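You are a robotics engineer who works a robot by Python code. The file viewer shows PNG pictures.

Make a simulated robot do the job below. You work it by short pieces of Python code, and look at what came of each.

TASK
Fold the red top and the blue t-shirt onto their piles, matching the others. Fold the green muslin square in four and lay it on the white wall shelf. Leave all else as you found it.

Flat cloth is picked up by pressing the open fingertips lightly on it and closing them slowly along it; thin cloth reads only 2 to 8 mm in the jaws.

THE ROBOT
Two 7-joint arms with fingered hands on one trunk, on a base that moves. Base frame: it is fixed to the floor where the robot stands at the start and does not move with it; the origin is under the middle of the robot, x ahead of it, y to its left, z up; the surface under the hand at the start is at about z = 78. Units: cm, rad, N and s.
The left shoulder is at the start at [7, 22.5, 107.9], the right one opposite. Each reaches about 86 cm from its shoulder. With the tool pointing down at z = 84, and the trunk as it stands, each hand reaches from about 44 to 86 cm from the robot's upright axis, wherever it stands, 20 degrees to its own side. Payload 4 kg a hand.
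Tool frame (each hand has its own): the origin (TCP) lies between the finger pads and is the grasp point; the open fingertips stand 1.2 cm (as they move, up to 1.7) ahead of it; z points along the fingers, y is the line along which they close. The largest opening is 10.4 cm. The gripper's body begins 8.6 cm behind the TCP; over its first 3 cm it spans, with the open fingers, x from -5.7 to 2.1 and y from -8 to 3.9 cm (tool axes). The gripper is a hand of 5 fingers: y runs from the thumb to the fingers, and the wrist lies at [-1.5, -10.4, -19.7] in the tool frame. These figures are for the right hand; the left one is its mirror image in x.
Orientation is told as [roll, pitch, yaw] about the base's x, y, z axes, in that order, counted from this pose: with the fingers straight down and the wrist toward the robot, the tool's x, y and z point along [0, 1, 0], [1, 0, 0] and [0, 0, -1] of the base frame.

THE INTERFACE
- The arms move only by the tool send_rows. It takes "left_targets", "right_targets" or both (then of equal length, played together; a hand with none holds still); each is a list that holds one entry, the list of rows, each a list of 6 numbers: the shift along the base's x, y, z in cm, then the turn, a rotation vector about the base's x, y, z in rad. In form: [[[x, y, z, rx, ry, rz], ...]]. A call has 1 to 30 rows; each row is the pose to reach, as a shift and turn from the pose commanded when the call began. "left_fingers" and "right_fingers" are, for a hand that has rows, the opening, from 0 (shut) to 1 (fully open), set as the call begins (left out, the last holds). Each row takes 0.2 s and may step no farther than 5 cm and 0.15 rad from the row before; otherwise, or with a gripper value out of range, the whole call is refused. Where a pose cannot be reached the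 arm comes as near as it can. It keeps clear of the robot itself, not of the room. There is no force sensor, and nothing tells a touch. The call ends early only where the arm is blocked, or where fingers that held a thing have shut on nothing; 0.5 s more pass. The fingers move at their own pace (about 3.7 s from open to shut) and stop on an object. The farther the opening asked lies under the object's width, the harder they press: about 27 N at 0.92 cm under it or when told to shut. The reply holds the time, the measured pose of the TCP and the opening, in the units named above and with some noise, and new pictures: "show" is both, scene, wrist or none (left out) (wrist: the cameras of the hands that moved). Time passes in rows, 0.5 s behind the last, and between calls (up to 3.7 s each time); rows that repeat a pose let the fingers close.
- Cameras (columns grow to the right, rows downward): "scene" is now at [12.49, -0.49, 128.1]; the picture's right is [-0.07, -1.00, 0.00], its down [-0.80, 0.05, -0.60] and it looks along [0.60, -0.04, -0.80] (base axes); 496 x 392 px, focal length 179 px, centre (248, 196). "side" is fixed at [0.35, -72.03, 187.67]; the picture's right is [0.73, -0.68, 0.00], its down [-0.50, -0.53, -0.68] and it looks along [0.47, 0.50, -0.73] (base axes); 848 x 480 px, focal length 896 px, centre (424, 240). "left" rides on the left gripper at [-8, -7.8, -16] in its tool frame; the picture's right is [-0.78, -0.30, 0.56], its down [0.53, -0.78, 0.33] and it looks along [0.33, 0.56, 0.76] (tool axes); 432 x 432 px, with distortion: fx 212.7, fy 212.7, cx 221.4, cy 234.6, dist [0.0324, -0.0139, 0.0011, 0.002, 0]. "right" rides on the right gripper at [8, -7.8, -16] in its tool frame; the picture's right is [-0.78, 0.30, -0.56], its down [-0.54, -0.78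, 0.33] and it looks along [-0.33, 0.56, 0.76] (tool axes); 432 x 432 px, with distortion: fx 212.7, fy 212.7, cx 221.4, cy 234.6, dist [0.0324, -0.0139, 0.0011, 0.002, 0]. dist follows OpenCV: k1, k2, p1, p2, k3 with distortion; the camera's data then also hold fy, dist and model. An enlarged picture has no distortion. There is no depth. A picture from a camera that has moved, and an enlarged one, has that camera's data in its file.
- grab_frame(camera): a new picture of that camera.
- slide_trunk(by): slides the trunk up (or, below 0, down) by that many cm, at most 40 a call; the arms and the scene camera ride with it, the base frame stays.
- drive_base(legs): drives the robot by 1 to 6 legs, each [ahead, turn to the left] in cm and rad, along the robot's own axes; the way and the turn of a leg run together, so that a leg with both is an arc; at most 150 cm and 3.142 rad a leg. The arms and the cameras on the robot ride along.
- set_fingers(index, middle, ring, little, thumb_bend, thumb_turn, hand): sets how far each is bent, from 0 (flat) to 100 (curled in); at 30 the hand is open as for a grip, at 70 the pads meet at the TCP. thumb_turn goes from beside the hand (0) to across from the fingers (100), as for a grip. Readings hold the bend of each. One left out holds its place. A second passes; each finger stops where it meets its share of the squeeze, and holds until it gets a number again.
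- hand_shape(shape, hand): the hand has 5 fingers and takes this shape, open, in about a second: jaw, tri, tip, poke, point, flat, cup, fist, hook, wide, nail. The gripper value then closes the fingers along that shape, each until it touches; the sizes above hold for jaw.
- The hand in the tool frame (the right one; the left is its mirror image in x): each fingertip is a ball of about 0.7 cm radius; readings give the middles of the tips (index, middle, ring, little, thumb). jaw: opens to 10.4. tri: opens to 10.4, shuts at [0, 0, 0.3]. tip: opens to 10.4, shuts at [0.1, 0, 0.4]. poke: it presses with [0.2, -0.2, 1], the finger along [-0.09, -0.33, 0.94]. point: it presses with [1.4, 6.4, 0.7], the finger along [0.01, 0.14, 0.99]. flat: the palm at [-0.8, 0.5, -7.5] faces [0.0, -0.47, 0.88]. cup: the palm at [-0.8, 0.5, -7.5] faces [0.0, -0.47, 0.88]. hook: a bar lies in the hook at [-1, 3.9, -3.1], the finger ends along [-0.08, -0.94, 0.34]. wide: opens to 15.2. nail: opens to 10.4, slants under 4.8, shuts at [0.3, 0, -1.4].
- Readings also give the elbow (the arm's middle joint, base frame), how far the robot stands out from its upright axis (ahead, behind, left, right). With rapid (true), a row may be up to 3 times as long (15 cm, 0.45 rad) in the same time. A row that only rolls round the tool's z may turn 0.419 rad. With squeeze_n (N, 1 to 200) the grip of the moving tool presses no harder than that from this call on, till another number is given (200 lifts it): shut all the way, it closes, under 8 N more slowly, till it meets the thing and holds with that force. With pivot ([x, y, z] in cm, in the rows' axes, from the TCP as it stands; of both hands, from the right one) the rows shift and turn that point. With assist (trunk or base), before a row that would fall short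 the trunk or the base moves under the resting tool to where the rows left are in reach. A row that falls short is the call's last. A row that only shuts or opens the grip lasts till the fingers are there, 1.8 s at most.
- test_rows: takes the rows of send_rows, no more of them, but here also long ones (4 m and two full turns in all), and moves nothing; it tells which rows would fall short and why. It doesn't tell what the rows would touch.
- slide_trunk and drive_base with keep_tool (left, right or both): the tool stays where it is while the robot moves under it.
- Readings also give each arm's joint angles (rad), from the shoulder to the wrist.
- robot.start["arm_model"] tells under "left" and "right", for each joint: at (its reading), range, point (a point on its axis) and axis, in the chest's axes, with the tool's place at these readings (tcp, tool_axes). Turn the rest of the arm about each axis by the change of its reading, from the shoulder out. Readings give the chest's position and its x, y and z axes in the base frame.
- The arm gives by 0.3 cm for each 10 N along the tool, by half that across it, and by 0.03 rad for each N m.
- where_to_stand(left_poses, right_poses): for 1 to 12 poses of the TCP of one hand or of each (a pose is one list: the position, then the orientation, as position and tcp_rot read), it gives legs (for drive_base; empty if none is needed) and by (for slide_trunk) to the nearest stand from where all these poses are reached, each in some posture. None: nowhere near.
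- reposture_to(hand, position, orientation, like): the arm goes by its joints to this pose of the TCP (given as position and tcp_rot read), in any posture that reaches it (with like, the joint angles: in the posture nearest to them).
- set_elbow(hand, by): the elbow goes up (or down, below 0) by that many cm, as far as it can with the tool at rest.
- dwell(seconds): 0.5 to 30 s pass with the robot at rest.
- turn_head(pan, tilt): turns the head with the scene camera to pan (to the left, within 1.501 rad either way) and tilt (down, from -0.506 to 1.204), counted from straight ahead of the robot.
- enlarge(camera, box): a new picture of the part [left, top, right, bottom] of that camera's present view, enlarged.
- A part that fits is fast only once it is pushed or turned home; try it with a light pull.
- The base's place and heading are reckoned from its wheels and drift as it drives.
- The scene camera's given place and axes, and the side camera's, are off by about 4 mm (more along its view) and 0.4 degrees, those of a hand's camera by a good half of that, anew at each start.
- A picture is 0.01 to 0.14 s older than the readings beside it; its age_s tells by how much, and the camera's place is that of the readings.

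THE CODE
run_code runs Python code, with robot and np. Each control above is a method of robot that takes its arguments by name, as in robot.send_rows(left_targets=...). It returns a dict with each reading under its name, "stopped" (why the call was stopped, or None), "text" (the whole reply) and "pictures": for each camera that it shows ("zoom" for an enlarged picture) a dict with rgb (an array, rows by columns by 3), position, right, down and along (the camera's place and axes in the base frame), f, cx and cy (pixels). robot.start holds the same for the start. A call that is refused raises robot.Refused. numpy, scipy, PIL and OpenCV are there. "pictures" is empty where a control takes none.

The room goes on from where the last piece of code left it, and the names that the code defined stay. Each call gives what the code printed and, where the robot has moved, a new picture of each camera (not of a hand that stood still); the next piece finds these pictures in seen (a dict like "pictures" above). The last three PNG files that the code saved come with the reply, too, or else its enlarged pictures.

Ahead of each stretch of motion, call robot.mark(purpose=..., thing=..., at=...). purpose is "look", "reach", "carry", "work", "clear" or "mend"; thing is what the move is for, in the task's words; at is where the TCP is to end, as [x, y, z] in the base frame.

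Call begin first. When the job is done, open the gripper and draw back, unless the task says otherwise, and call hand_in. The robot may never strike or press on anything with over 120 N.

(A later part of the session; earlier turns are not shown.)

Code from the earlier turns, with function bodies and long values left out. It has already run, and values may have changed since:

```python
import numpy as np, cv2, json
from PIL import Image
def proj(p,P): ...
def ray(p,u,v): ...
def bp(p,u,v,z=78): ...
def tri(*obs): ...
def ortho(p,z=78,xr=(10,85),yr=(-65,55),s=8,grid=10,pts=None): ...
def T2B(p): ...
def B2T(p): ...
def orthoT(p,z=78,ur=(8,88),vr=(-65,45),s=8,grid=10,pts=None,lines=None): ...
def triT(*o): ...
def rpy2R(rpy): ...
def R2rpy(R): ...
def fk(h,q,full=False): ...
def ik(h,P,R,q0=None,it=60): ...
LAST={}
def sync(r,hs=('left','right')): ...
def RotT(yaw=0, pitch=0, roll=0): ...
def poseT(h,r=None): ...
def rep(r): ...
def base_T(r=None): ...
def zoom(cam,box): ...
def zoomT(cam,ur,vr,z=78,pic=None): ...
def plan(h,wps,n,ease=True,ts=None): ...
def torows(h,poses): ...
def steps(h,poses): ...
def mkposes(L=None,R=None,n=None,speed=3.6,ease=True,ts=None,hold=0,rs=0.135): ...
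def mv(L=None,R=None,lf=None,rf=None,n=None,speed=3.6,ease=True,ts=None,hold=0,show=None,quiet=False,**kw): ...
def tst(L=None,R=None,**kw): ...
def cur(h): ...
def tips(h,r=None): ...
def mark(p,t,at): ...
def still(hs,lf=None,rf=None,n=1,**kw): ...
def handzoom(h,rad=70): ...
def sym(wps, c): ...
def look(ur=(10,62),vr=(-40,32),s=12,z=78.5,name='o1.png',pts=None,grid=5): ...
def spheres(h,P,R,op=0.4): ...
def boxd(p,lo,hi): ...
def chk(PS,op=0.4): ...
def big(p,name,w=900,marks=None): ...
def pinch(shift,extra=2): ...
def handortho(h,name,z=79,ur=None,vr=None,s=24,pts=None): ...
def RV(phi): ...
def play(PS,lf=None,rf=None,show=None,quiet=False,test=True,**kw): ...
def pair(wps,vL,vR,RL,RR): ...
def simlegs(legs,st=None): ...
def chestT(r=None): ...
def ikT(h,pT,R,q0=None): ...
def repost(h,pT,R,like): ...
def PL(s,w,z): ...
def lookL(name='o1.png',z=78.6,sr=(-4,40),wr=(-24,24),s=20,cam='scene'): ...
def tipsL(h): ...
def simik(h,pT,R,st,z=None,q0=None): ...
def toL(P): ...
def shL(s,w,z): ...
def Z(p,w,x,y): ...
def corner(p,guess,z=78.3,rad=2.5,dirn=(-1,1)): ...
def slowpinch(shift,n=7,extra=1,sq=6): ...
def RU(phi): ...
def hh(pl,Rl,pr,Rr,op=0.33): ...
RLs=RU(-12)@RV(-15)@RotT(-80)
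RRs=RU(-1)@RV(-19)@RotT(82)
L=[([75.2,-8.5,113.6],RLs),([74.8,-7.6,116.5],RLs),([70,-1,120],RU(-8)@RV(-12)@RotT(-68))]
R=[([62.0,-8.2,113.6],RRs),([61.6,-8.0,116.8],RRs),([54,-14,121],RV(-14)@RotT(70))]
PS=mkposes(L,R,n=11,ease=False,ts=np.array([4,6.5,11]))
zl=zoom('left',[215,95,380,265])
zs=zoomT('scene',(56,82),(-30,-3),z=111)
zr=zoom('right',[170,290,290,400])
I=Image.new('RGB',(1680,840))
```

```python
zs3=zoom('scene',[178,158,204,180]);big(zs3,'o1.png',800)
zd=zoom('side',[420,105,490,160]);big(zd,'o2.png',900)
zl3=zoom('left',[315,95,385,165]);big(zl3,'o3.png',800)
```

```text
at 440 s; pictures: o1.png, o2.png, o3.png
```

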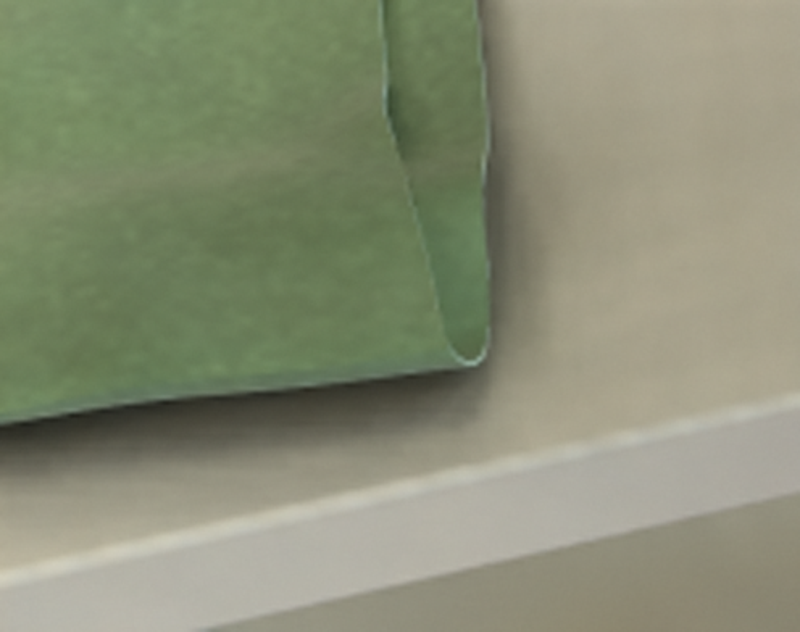

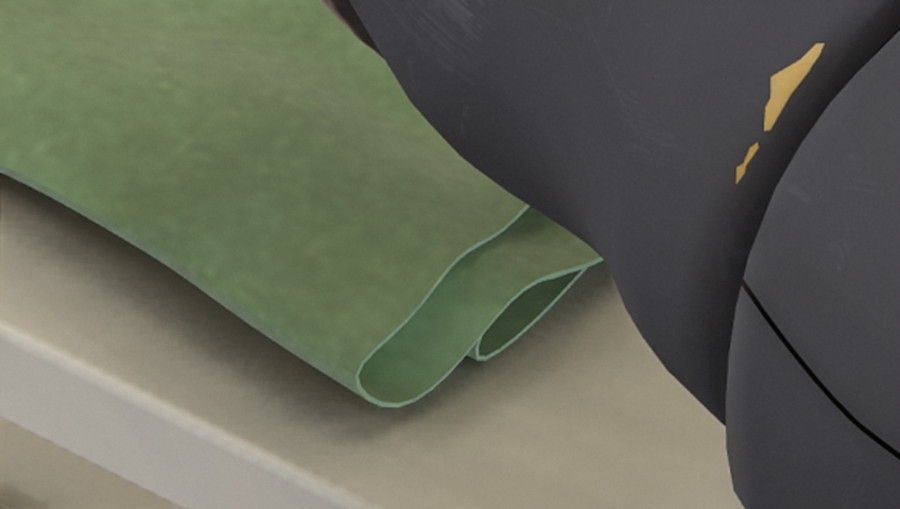

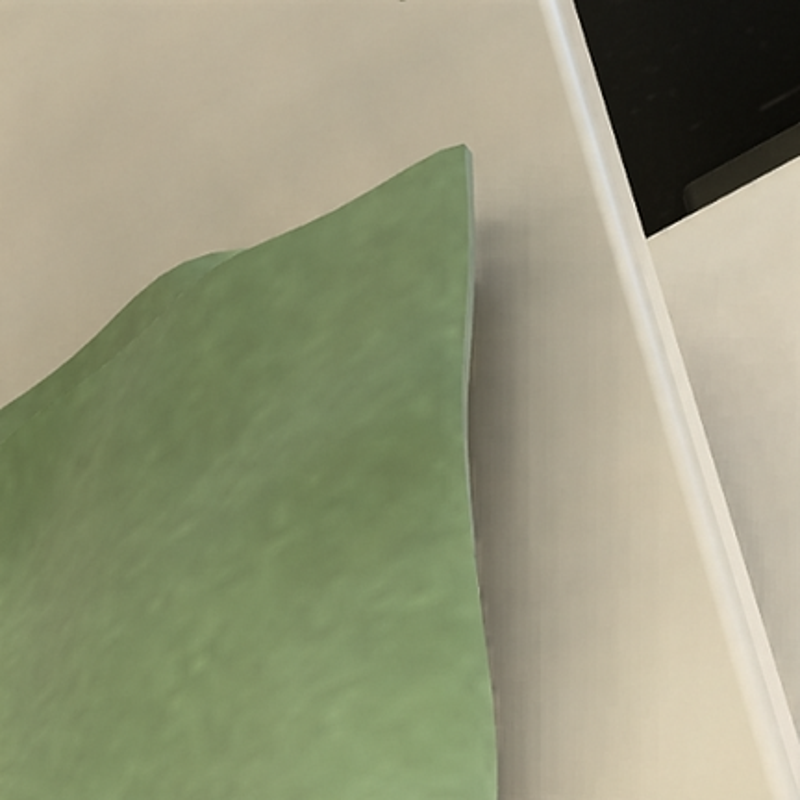

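```python
print('tube',triT(Z(zs3,800,470,366),Z(zl3,800,472,152),Z(zr,1000,127,793)))
# shelf front top edge: intersect planes from two cameras
def plane(p,a,b):
    o,d1=ray(*a);_,d2=ray(*b);n=np.cross(d1,d2);return n/np.linalg.norm(n),o
pl=[plane(0,Z(zs3,800,0,577),Z(zs3,800,800,396)),plane(0,Z(zl3,800,556,0),Z(zl3,800,800,770)),plane(0,Z(zr,1000,100,20),Z(zr,1000,5,990))]
for v in (-20,):
    A=[n for n,o in pl]+[T2B([0,1,0])];b=[n@o for n,o in pl]+[v]
    X=np.linalg.lstsq(np.array(A),np.array(b),rcond=None)[0];print('edge',B2T(X).round(2),(np.array(A)@X-b).round(2))
for yaw,pitch,op in ((10,30,0.6),(10,38,0.7),(15,42,0.7)):
    Rr=RotT(yaw,pitch);g=0.7+5.2*op
    t=np.array([[0.6,g,0.4],[-1.1,g,0.4],[-2.8,g,0],[-4.3,g,-1.4],[0,-g,0.3],[0.2,g+1.1,-1.0]])@Rr.T
    print(yaw,pitch,B2T(t).round(1).tolist())
print(ikT('right',[55,-21,110.5],RotT(10,38),LAST['r']['right_joint angles']))
```

```text
tube (array([ 58.39, -23.58, 112.03]), [0.11, 0.11, 0.21])
edge [ 57.38 -20.   111.28] [-0.06  0.02  0.08  0.  ]
10 30 [[3.4, 1.2, 1.6], [3.6, -0.5, 1.6], [3.7, -2.2, 1.9], [3.3, -3.8, 3.1], [-3.1, -0.5, -2.2], [3.7, 0.9, 3.3]]
10 38 [[3.5, 1.2, 2.4], [3.8, -0.4, 2.4], [3.9, -2.2, 2.7], [3.3, -3.8, 3.8], [-3.2, -0.6, -2.9], [3.6, 0.8, 4.1]]
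15 42 [[3.2, 1.5, 2.6], [3.7, -0.2, 2.6], [3.8, -1.9, 2.9], [3.3, -3.6, 3.9], [-2.9, -0.8, -3.1], [3.2, 1.1, 4.4]]
(array([ 1.09,  0.14, -1.58,  1.85, -0.19, -1.29,  1.43]), np.float64(0.0), array([ 29., -57., 119.]))
at 440 s; pictures: none, as the robot has not moved
```

```python
Rp=RotT(8,35)
R=[([50.5,-19.5,114.5],RotT(22,26)),([52.0,-21.0,110.45],Rp)]
PS=mkposes(None,R,speed=3,ts=np.array([2.2,3.2]));chk(PS,0.7);tst(None,R)
mark('reach','folded green muslin square, upper half',[52.0,-21.0,110.45])
r=play(PS,rf=0.7)
print(tips('right'))
big(zoom('left',[300,60,432,200]),'o1.png',900)
big(zoom('side',[390,80,530,200]),'o2.png',900)
```

```text
clear: hands 11.1 shelf 1.4 table(body) 31.1 wall 24.0
11 rows: every row is in reach
t 443.3 stopped: None
  left [ 69.84  -0.98 120.14] [-68.1  12.1   8.4] err [-0.16  0.02  0.14] w 2.83 elb [ 35.  21. 128.]
  right [ 52.03 -20.97 110.49] [ 8.4 34.7 -0.3] err [0.03 0.03 0.04] w 7.25 elb [ 31. -56. 122.]
[[ 55.7  -19.89 112.6 ]
 [ 55.89 -21.58 112.61]
 [ 56.01 -23.15 112.9 ]
 [ 55.57 -24.84 114.11]
 [ 48.6  -21.53 107.74]]
at 443 s; pictures: scene, right, side, o1.png, o2.png
```

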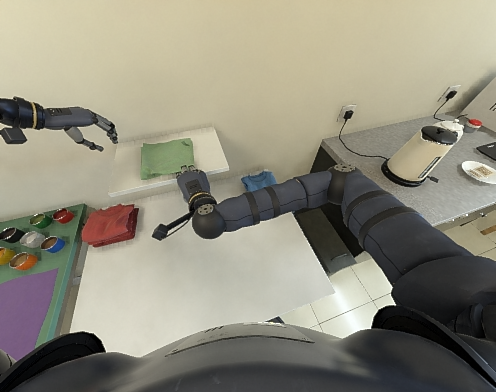

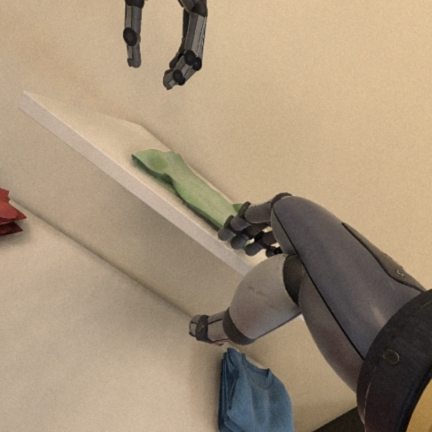

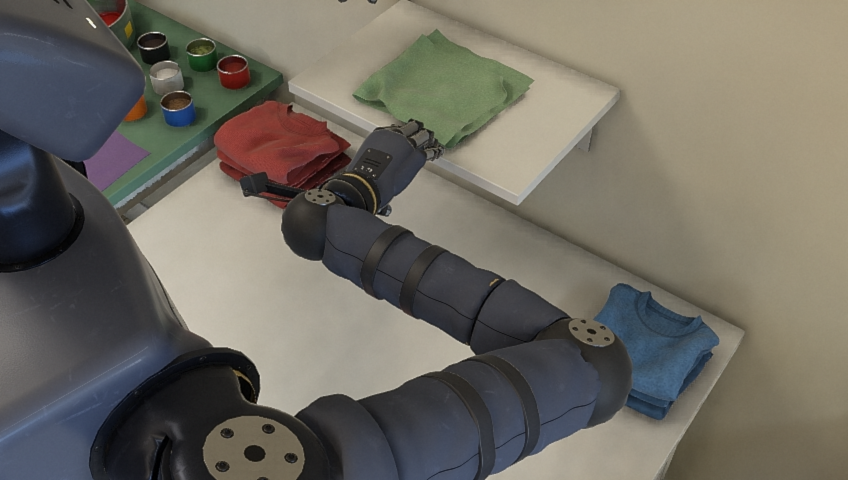

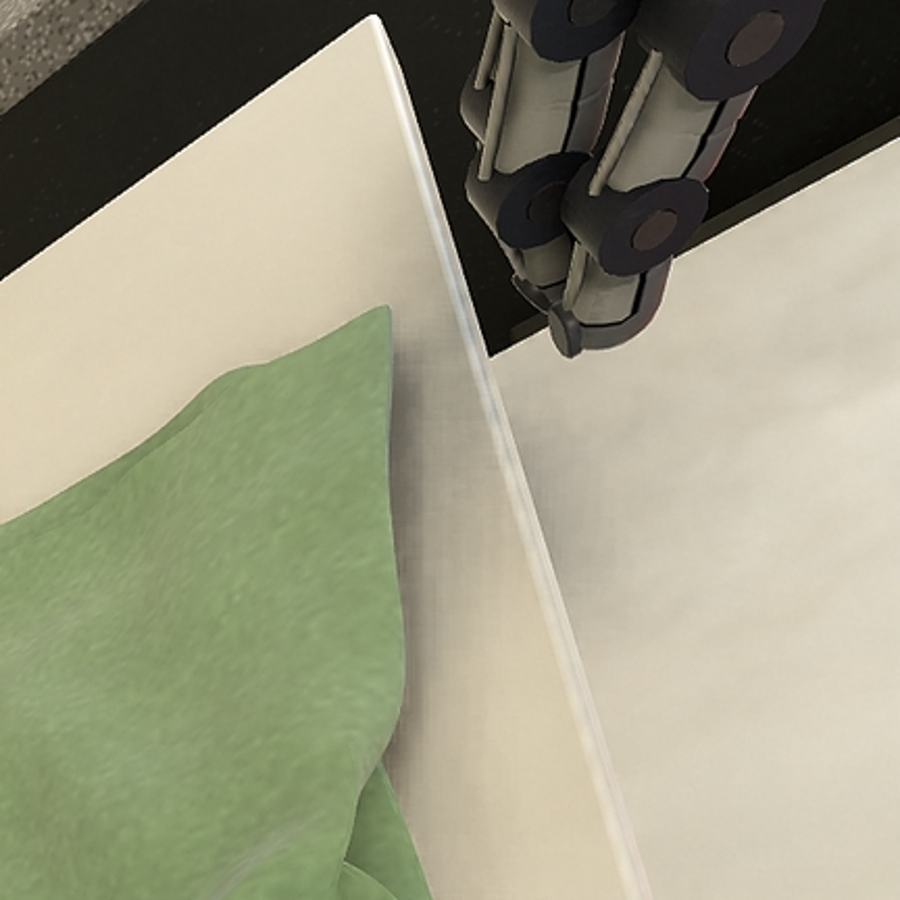

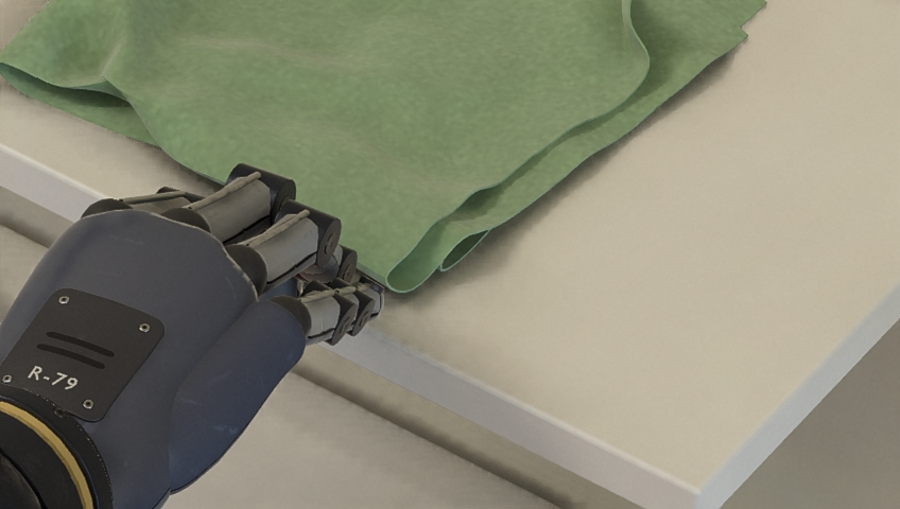

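```python
mark('work','folded green muslin square: square the upper half',[55.9,-20.9,110.15])
R=[([53.0,-21.0,110.12],Rp),([55.9,-20.9,110.15],Rp)]
PS=mkposes(None,R,n=7);chk(PS,0.7)
r=play(PS);print(tips('right'))
big(zoom('left',[215,70,400,265]),'o1.png',900)
big(zoom('side',[340,20,560,180]),'o2.png',1100)
```

```text
clear: hands 18.4 shelf 0.3 table(body) 30.7 wall 22.9
t 445.1 stopped: None
  left [ 69.83  -0.98 120.14] [-68.1  12.1   8.4] err [-0.17  0.02  0.14] w 2.83 elb [ 35.  21. 128.]
  right [ 55.98 -20.9  110.19] [ 8.4 34.6 -0.4] err [0.08 0.   0.04] w 7.25 elb [ 31. -56. 123.]
[[ 59.66 -19.81 112.29]
 [ 59.84 -21.5  112.3 ]
 [ 59.96 -23.07 112.6 ]
 [ 59.53 -24.76 113.81]
 [ 52.55 -21.46 107.45]]
at 445 s; pictures: scene, right, side, o1.png, o2.png
```

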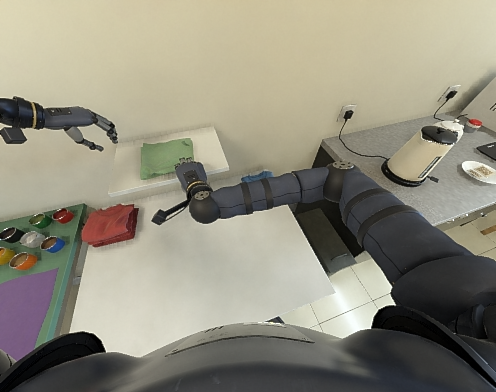

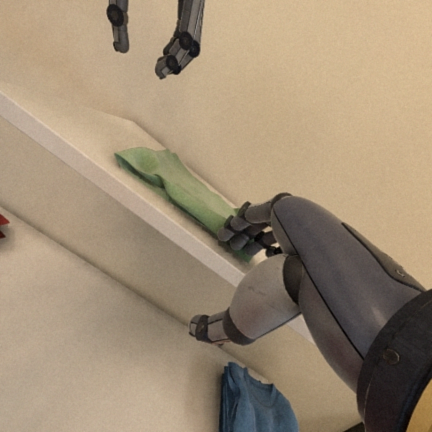

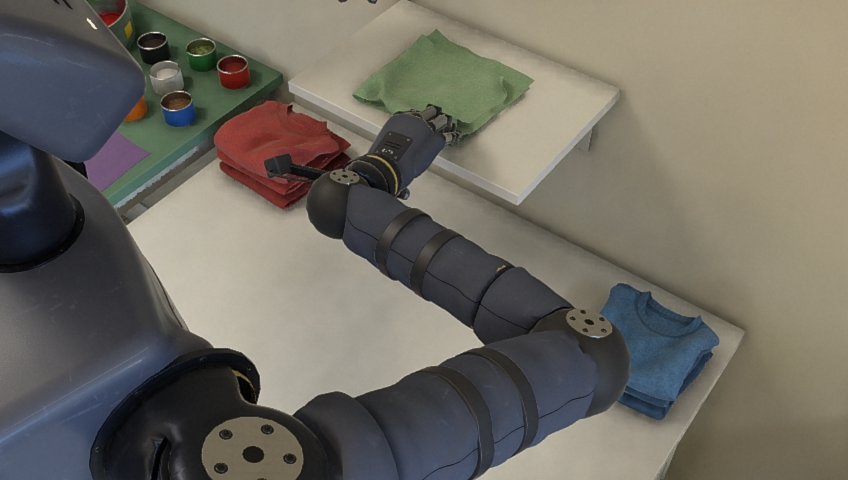

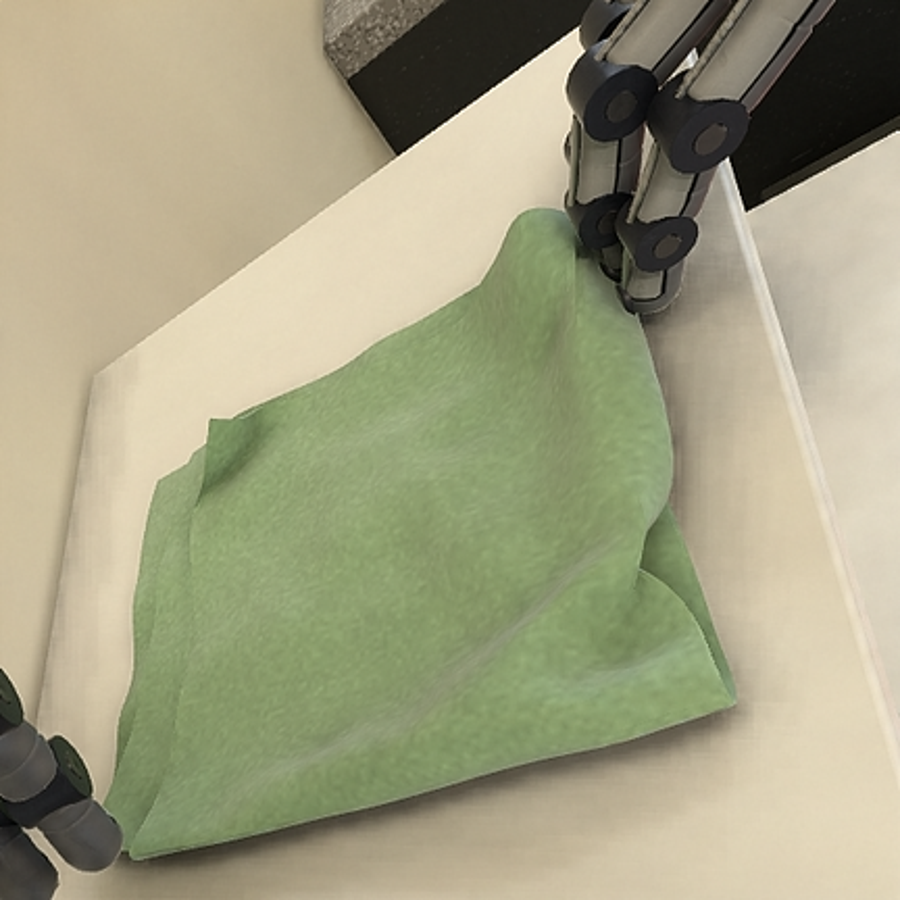

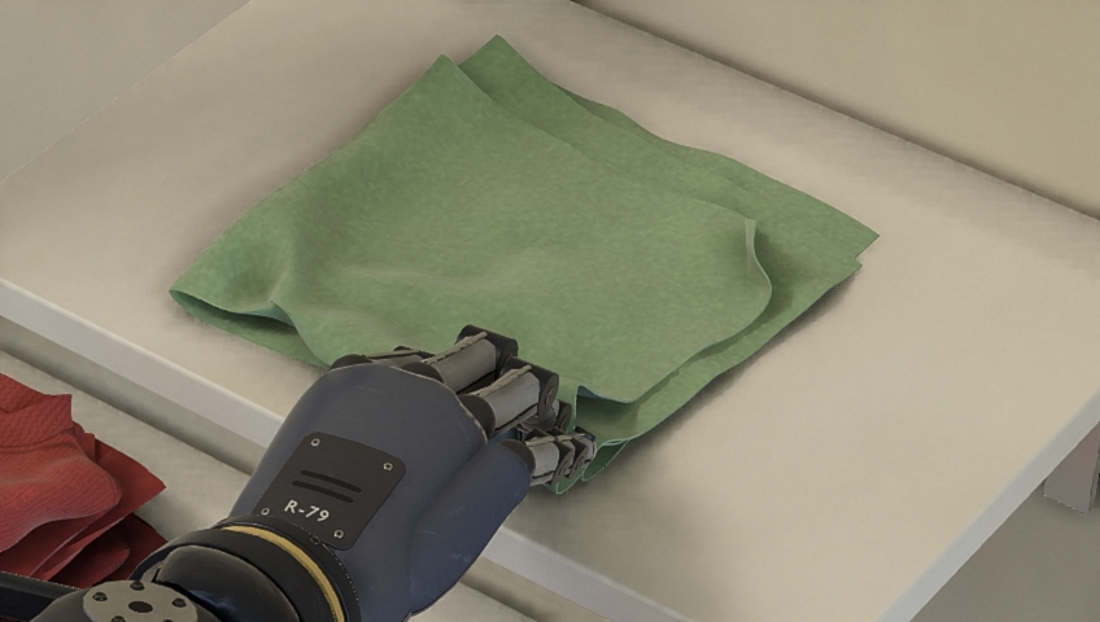

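```python
mark('clear','folded green muslin square',[51,-21,112])
r=mv(None,[([53.3,-21.0,110.3],Rp),([51,-21.5,112],Rp)],speed=1.4)
big(zoom('left',[215,70,400,265]),'o1.png',900)
big(zoom('side',[340,20,560,180]),'o2.png',1100)
zs=zoomT('scene',(56,82),(-30,-3),z=111);orthoT(zs,z=111.6,ur=(55,83),vr=(-30,-2),s=30,grid=5).save('o3.png')
```

```text
t 446.6 stopped: None
  left [ 69.82  -1.01 120.15] [-68.1  12.1   8.4] err [-0.18 -0.01  0.15] w 2.83 elb [ 35.  21. 128.]
  right [ 50.94 -21.54 112.1 ] [ 8.4 34.7 -0.3] err [-0.06 -0.04  0.1 ] w 7.25 elb [ 31. -57. 123.]
at 447 s; pictures: scene, right, side, o1.png, o2.png, o3.png
```

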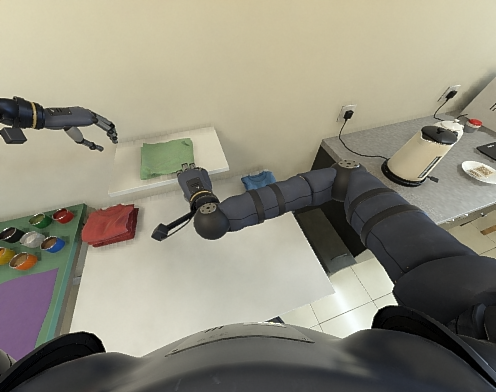

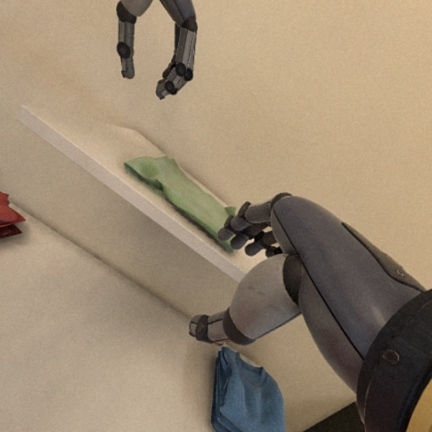

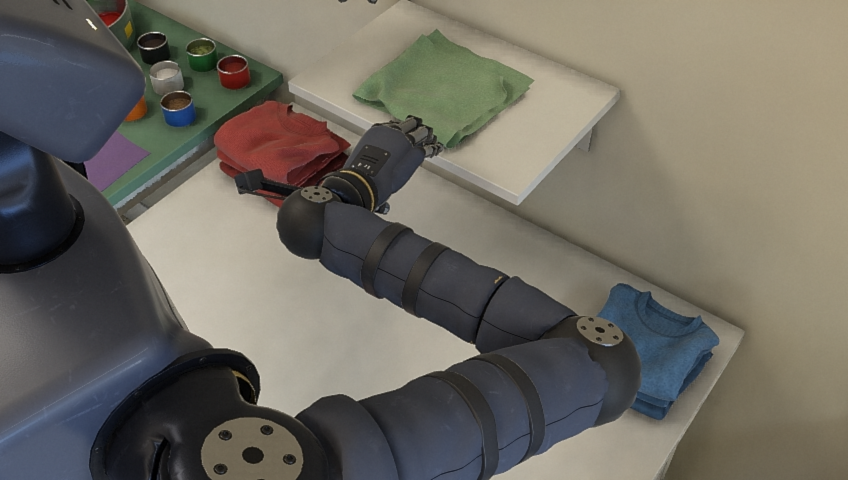

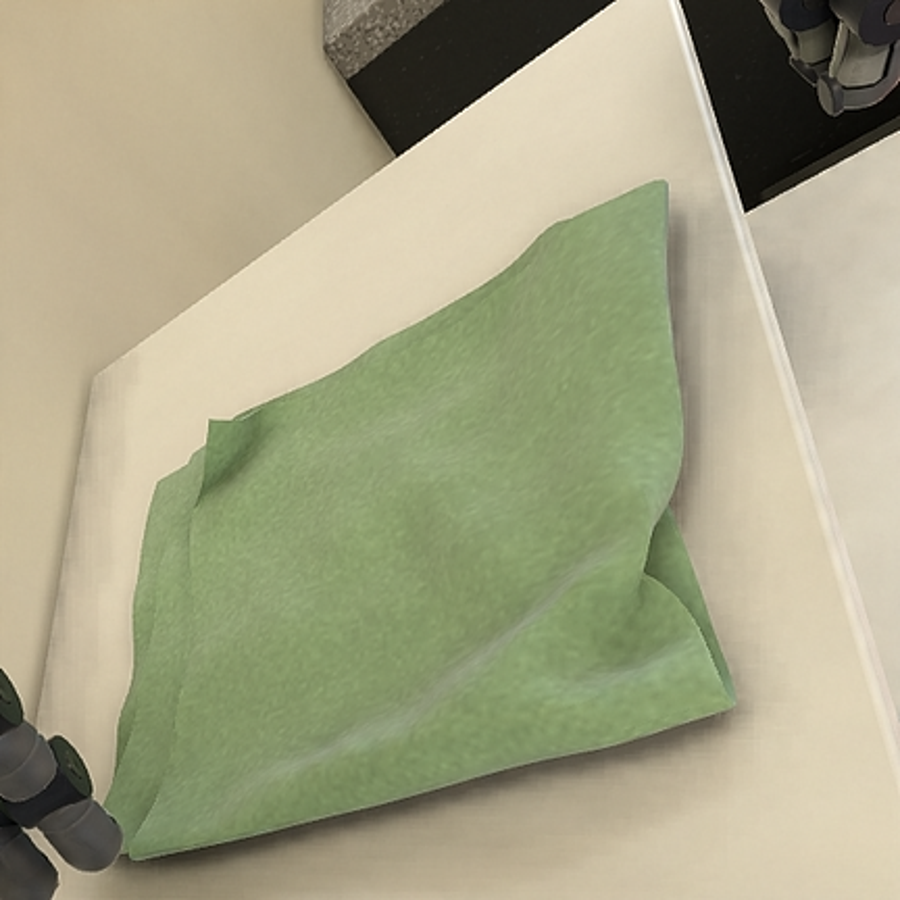

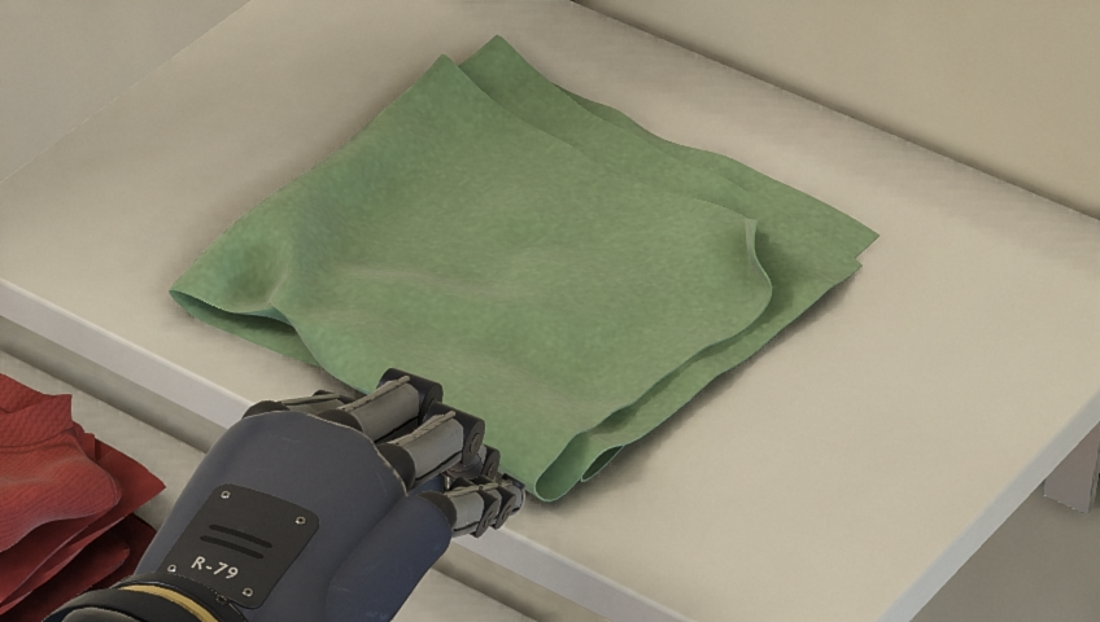

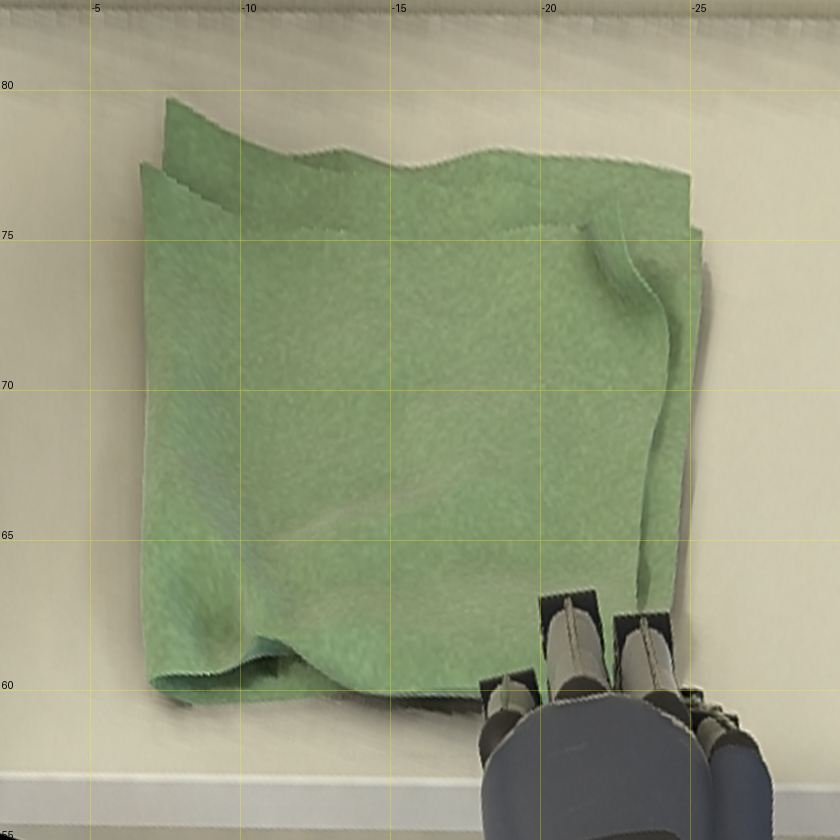

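```python
za=zoom('left',[235,140,290,195]);big(za,'o1.png',800)
zb=zoomT('scene',(70,80),(-27,-18),z=111);big(zb,'o2.png',800)
zc=zoom('side',[475,50,535,105]);big(zc,'o3.png',900)
```

```text
at 447 s; pictures: o1.png, o2.png, o3.png
```

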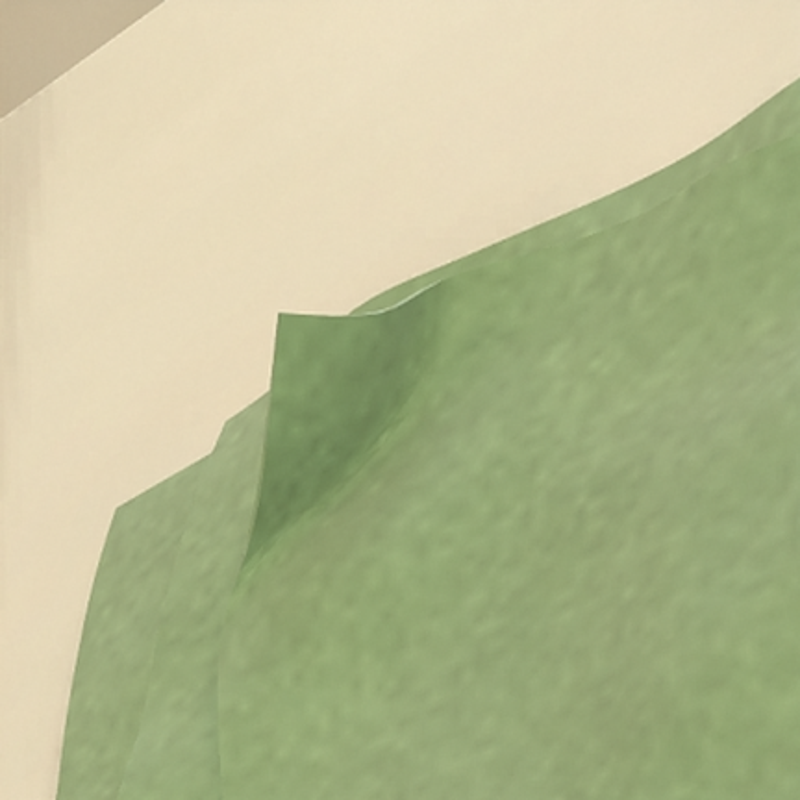

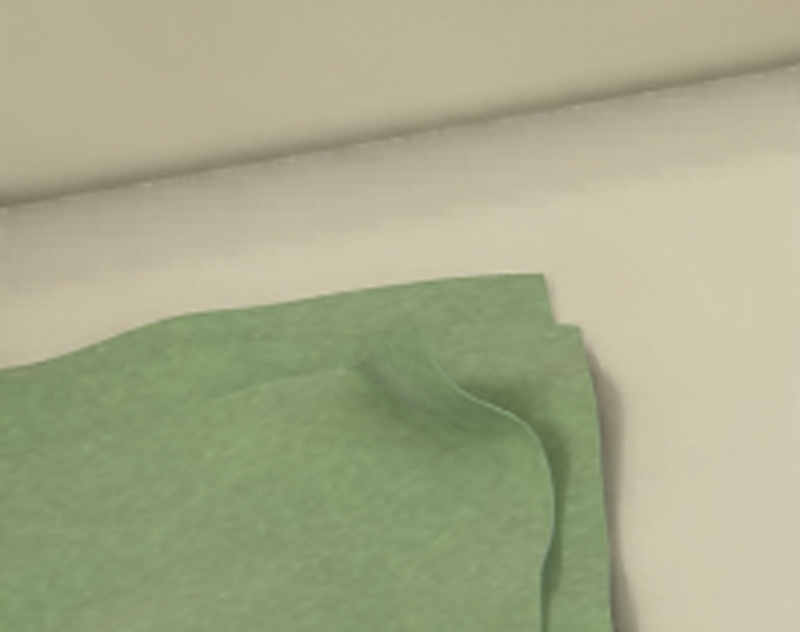

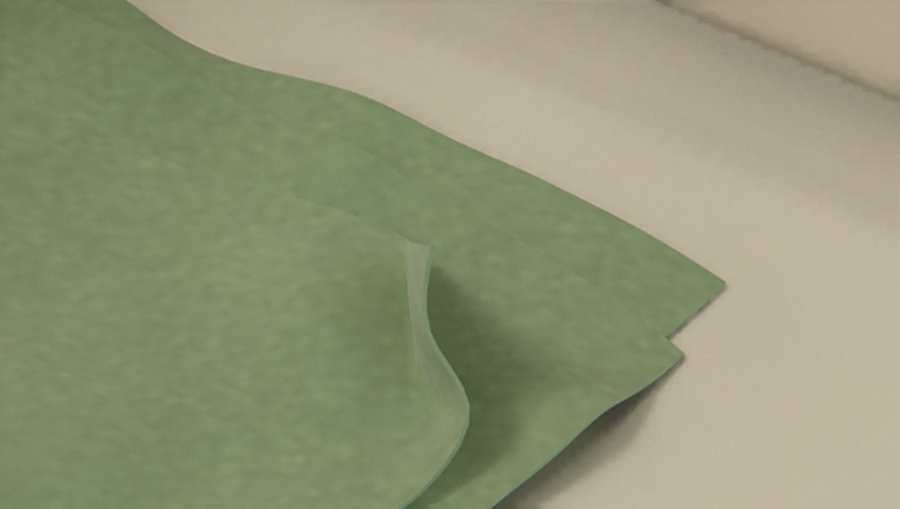

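```python
print('tip',triT(Z(za,800,279,313),Z(zb,800,417,325)))
print('base far',triT(Z(za,800,243,575),Z(zb,800,355,368)))
print('mid',triT(Z(za,800,385,310),Z(zb,800,500,408)))
print('c1',triT(Z(za,800,117,508),Z(zb,800,544,273)))
print('c2',triT(Z(za,800,226,421),Z(zb,800,579,326)))
for y,p in ((-48,0),(-40,8),(-35,12)):
    print(y,p,ikT('left',[74,-22.6,113.3],RotT(y,p),LAST['r']['left_joint angles']),ikT('left',[77,-24.5,113.0],RotT(y,p+15),LAST['r']['left_joint angles']))
```

```text
tip (array([ 72.67, -22.79, 113.96]), [0.07, 0.07])
base far (array([ 74.6 , -21.41, 112.07]), [0.07, 0.07])
mid (array([ 72.22, -23.75, 112.46]), [0.04, 0.04])
c1 (array([ 77.59, -24.98, 111.24]), [0.07, 0.07])
c2 (array([ 75.78, -25.36, 111.23]), [0.05, 0.05])
-48 0 (array([ 1.31,  0.58, -1.1 ,  1.16,  1.29, -1.13, -0.09]), np.float64(0.0), array([ 45.,   6., 127.])) (array([ 1.22,  0.61, -1.05,  1.18,  1.3 , -0.83, -0.15]), np.float64(0.0), array([ 44.,   7., 125.]))
-40 8 (array([ 1.24,  0.67, -1.09,  1.35,  1.13, -0.99,  0.18]), np.float64(0.001), array([ 43.,   9., 126.])) (array([ 1.13,  0.67, -1.05,  1.35,  1.01, -0.68,  0.2 ]), np.float64(0.001), array([ 42.,   9., 123.]))
-35 12 (array([ 1.2 ,  0.7 , -1.09,  1.44,  0.99, -0.94,  0.36]), np.float64(0.0), array([ 43.,  10., 125.])) (array([ 1.07,  0.68, -1.01,  1.43,  0.77, -0.66,  0.42]), np.float64(0.0), array([ 42.,   9., 122.]))
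at 447 s; pictures: none, as the robot has not moved
```

```python
Lg=RotT(-32,8)
L=[([72.2,-19.5,118],Lg),([73.05,-22.55,115.6],Lg),([73.15,-22.6,113.35],Lg)]
PS=mkposes(L,None,speed=2.8,ts=np.array([6.5,8.5,10.3]));chk(PS,0.28);tst(L,None)
for p,Rr,op in (([76.1,-24.3,113.0],RotT(-28,12),0.0),([76.1,-24.3,113.2],RotT(-26,16),0.2),([77.2,-24.8,112.9],RotT(-22,20),0.2)):
    chk({'left':[(T2B(p),Rr)]},op)
print(B2T(bp(*Z(zb,800,0,207),111.2)).round(1),B2T(bp(*Z(zb,800,800,66),111.2)).round(1),B2T(bp(*Z(za,800,0,120),111.2)).round(1))
```

```text
clear: hands 9.0 shelf 0.8 table(body) 36.8 wall 4.2
9 rows: every row is in reach
clear: hands 10.3 shelf 0.6 table(body) 36.3 wall 2.4
clear: hands 9.3 shelf 0.4 table(body) 36.1 wall 2.2
clear: hands 8.5 shelf 0.0 table(body) 35.5 wall 1.6
[ 83.3 -15.5 111.2] [ 83.  -30.8 111.2] [ 80.8 -35.1 111.2]
at 447 s; pictures: scene, side
```

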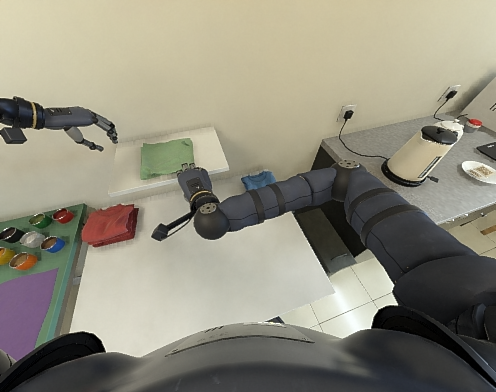

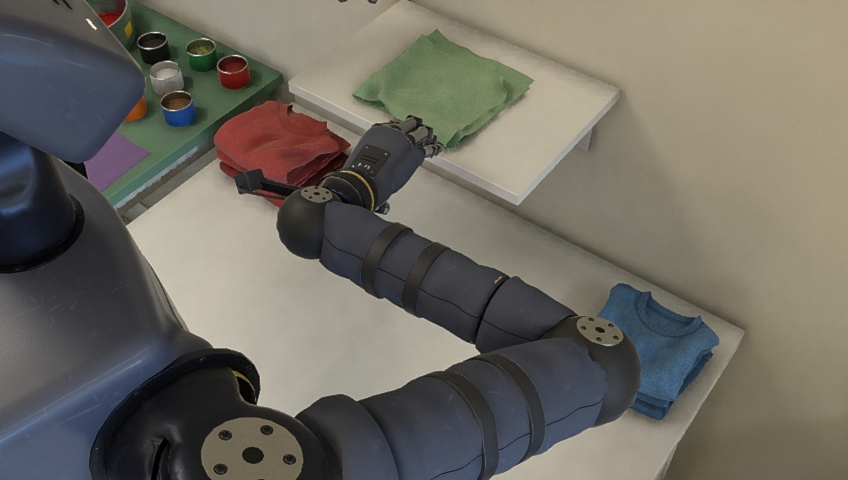

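```python
R=[([48,-27,114],RotT(14,30)),([45.5,-36,115],RotT(22,22)),([45,-40,115],RotT(25,20))]
PS=mkposes(L,R,speed=2.8,ts=np.array([6.5,8.5,10.3]))
PS['right']=plan('right',[([47.5,-28,114],RotT(14,30)),([45,-40,115],RotT(25,20))],len(PS['left']))
chk(PS,0.28)
mark('mend','folded green muslin square, raised top corner',[73.15,-22.6,113.35])
r=play(PS)
print(tips('left'))
big(handzoom('left',70),'o1.png',800)
big(zoom('side',[450,30,560,120]),'o2.png',900)
big(zoomT('scene',(68,82),(-29,-15),z=111),'o3.png',800)
```

```text
clear: hands 16.1 shelf 0.8 table(body) 33.5 wall 4.2
t 452.3 stopped: None
  left [ 73.06 -22.52 113.4 ] [-32.    8.1   0.1] err [-0.09  0.08  0.05] w 2.83 elb [ 43.   9. 125.]
  right [ 44.97 -39.96 115.05] [25.  20.1  0.1] err [-0.03  0.04  0.05] w 7.25 elb [ 16. -76. 132.]
[[ 74.62 -24.22 113.22]
 [ 75.55 -22.73 113.28]
 [ 76.39 -21.34 113.72]
 [ 77.19 -20.03 115.07]
 [ 71.25 -21.32 112.77]]
at 452 s; pictures: scene, right, left, side, o1.png, o2.png, o3.png
```

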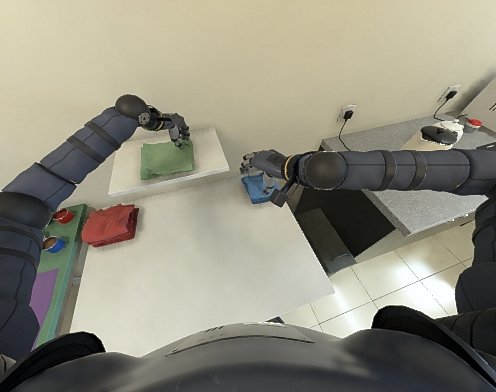

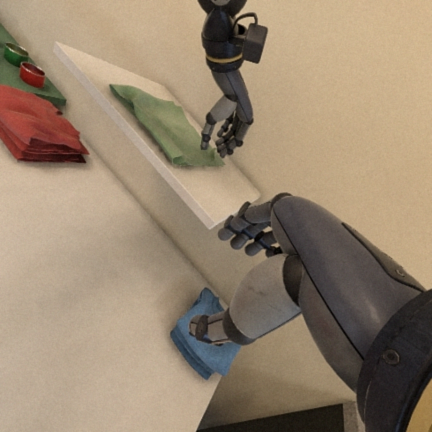

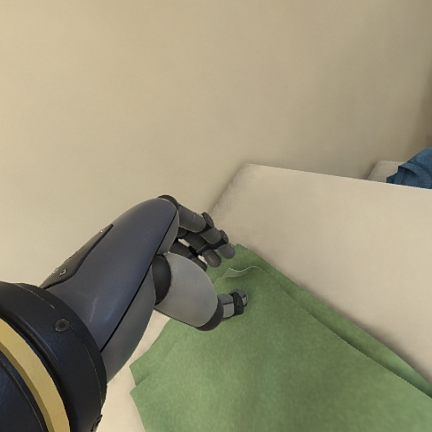

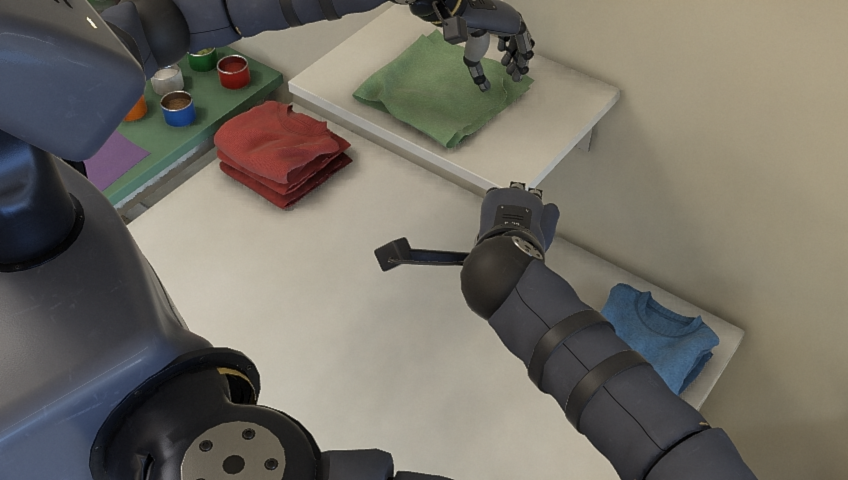

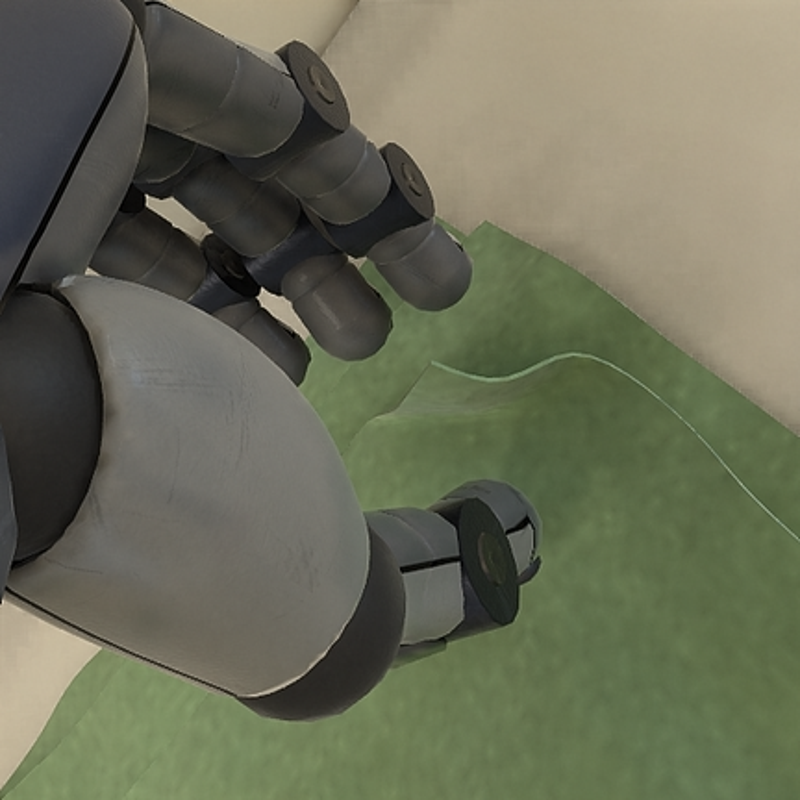

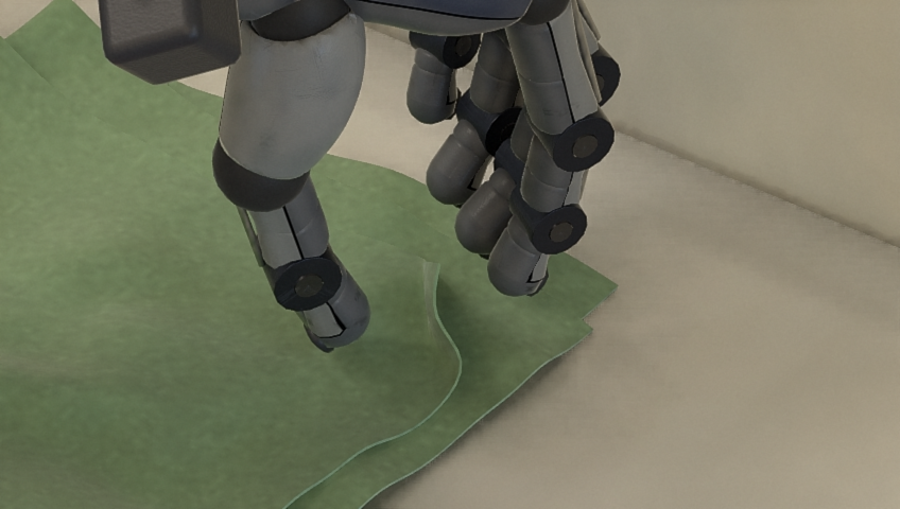

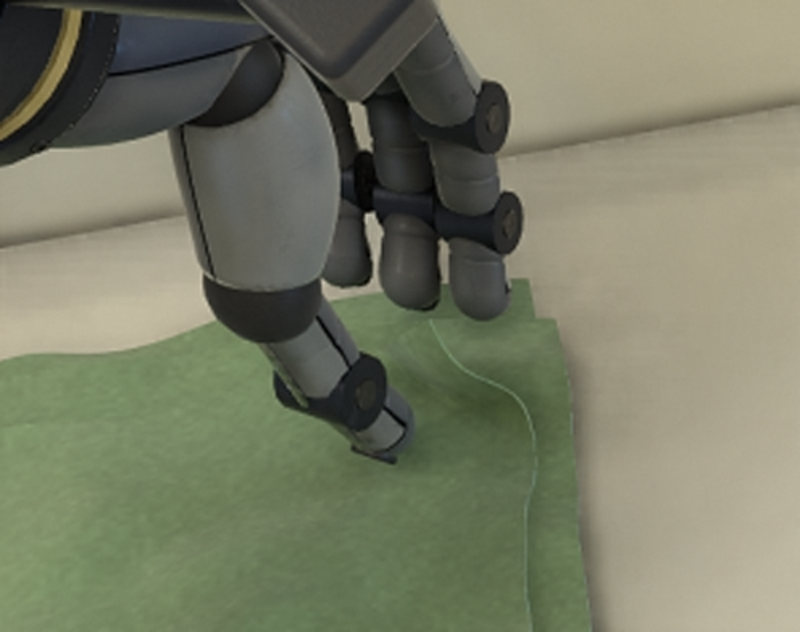

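```python
r=slowpinch({'left':[-0.1,0,-0.35]},n=6,extra=1,sq=7.5)
big(handzoom('left',70),'o3.png',700)
mark('work','folded green muslin square: draw the top corner out',[75.9,-24.1,113.0])
r=mv([([75.9,-24.1,112.95],RotT(-27,14))],None,n=5)
big(handzoom('left',120),'o1.png',800)
big(zoom('side',[340,20,560,180]),'o2.png',1100)
```

```text
t 454.6 stopped: None
  left [ 72.95 -22.59 113.11] [-32.    8.1   0.1] err [-0.1   0.01  0.11] w 0.0 elb [ 43.   9. 125.]
  right [ 44.97 -39.96 115.05] [25.  20.1  0.1] err [-0.03  0.04  0.05] w 7.25 elb [ 16. -76. 132.]
t 456.1 stopped: None
  left [ 75.78 -24.03 112.98] [-27.1  14.1   0.2] err [-0.12  0.07  0.03] w 0.0 elb [ 43.   7. 124.]
  right [ 44.97 -39.96 115.05] [25.  20.1  0.2] err [-0.03  0.04  0.05] w 7.25 elb [ 16. -76. 132.]
at 456 s; pictures: scene, left, side, o3.png, o1.png, o2.png
```

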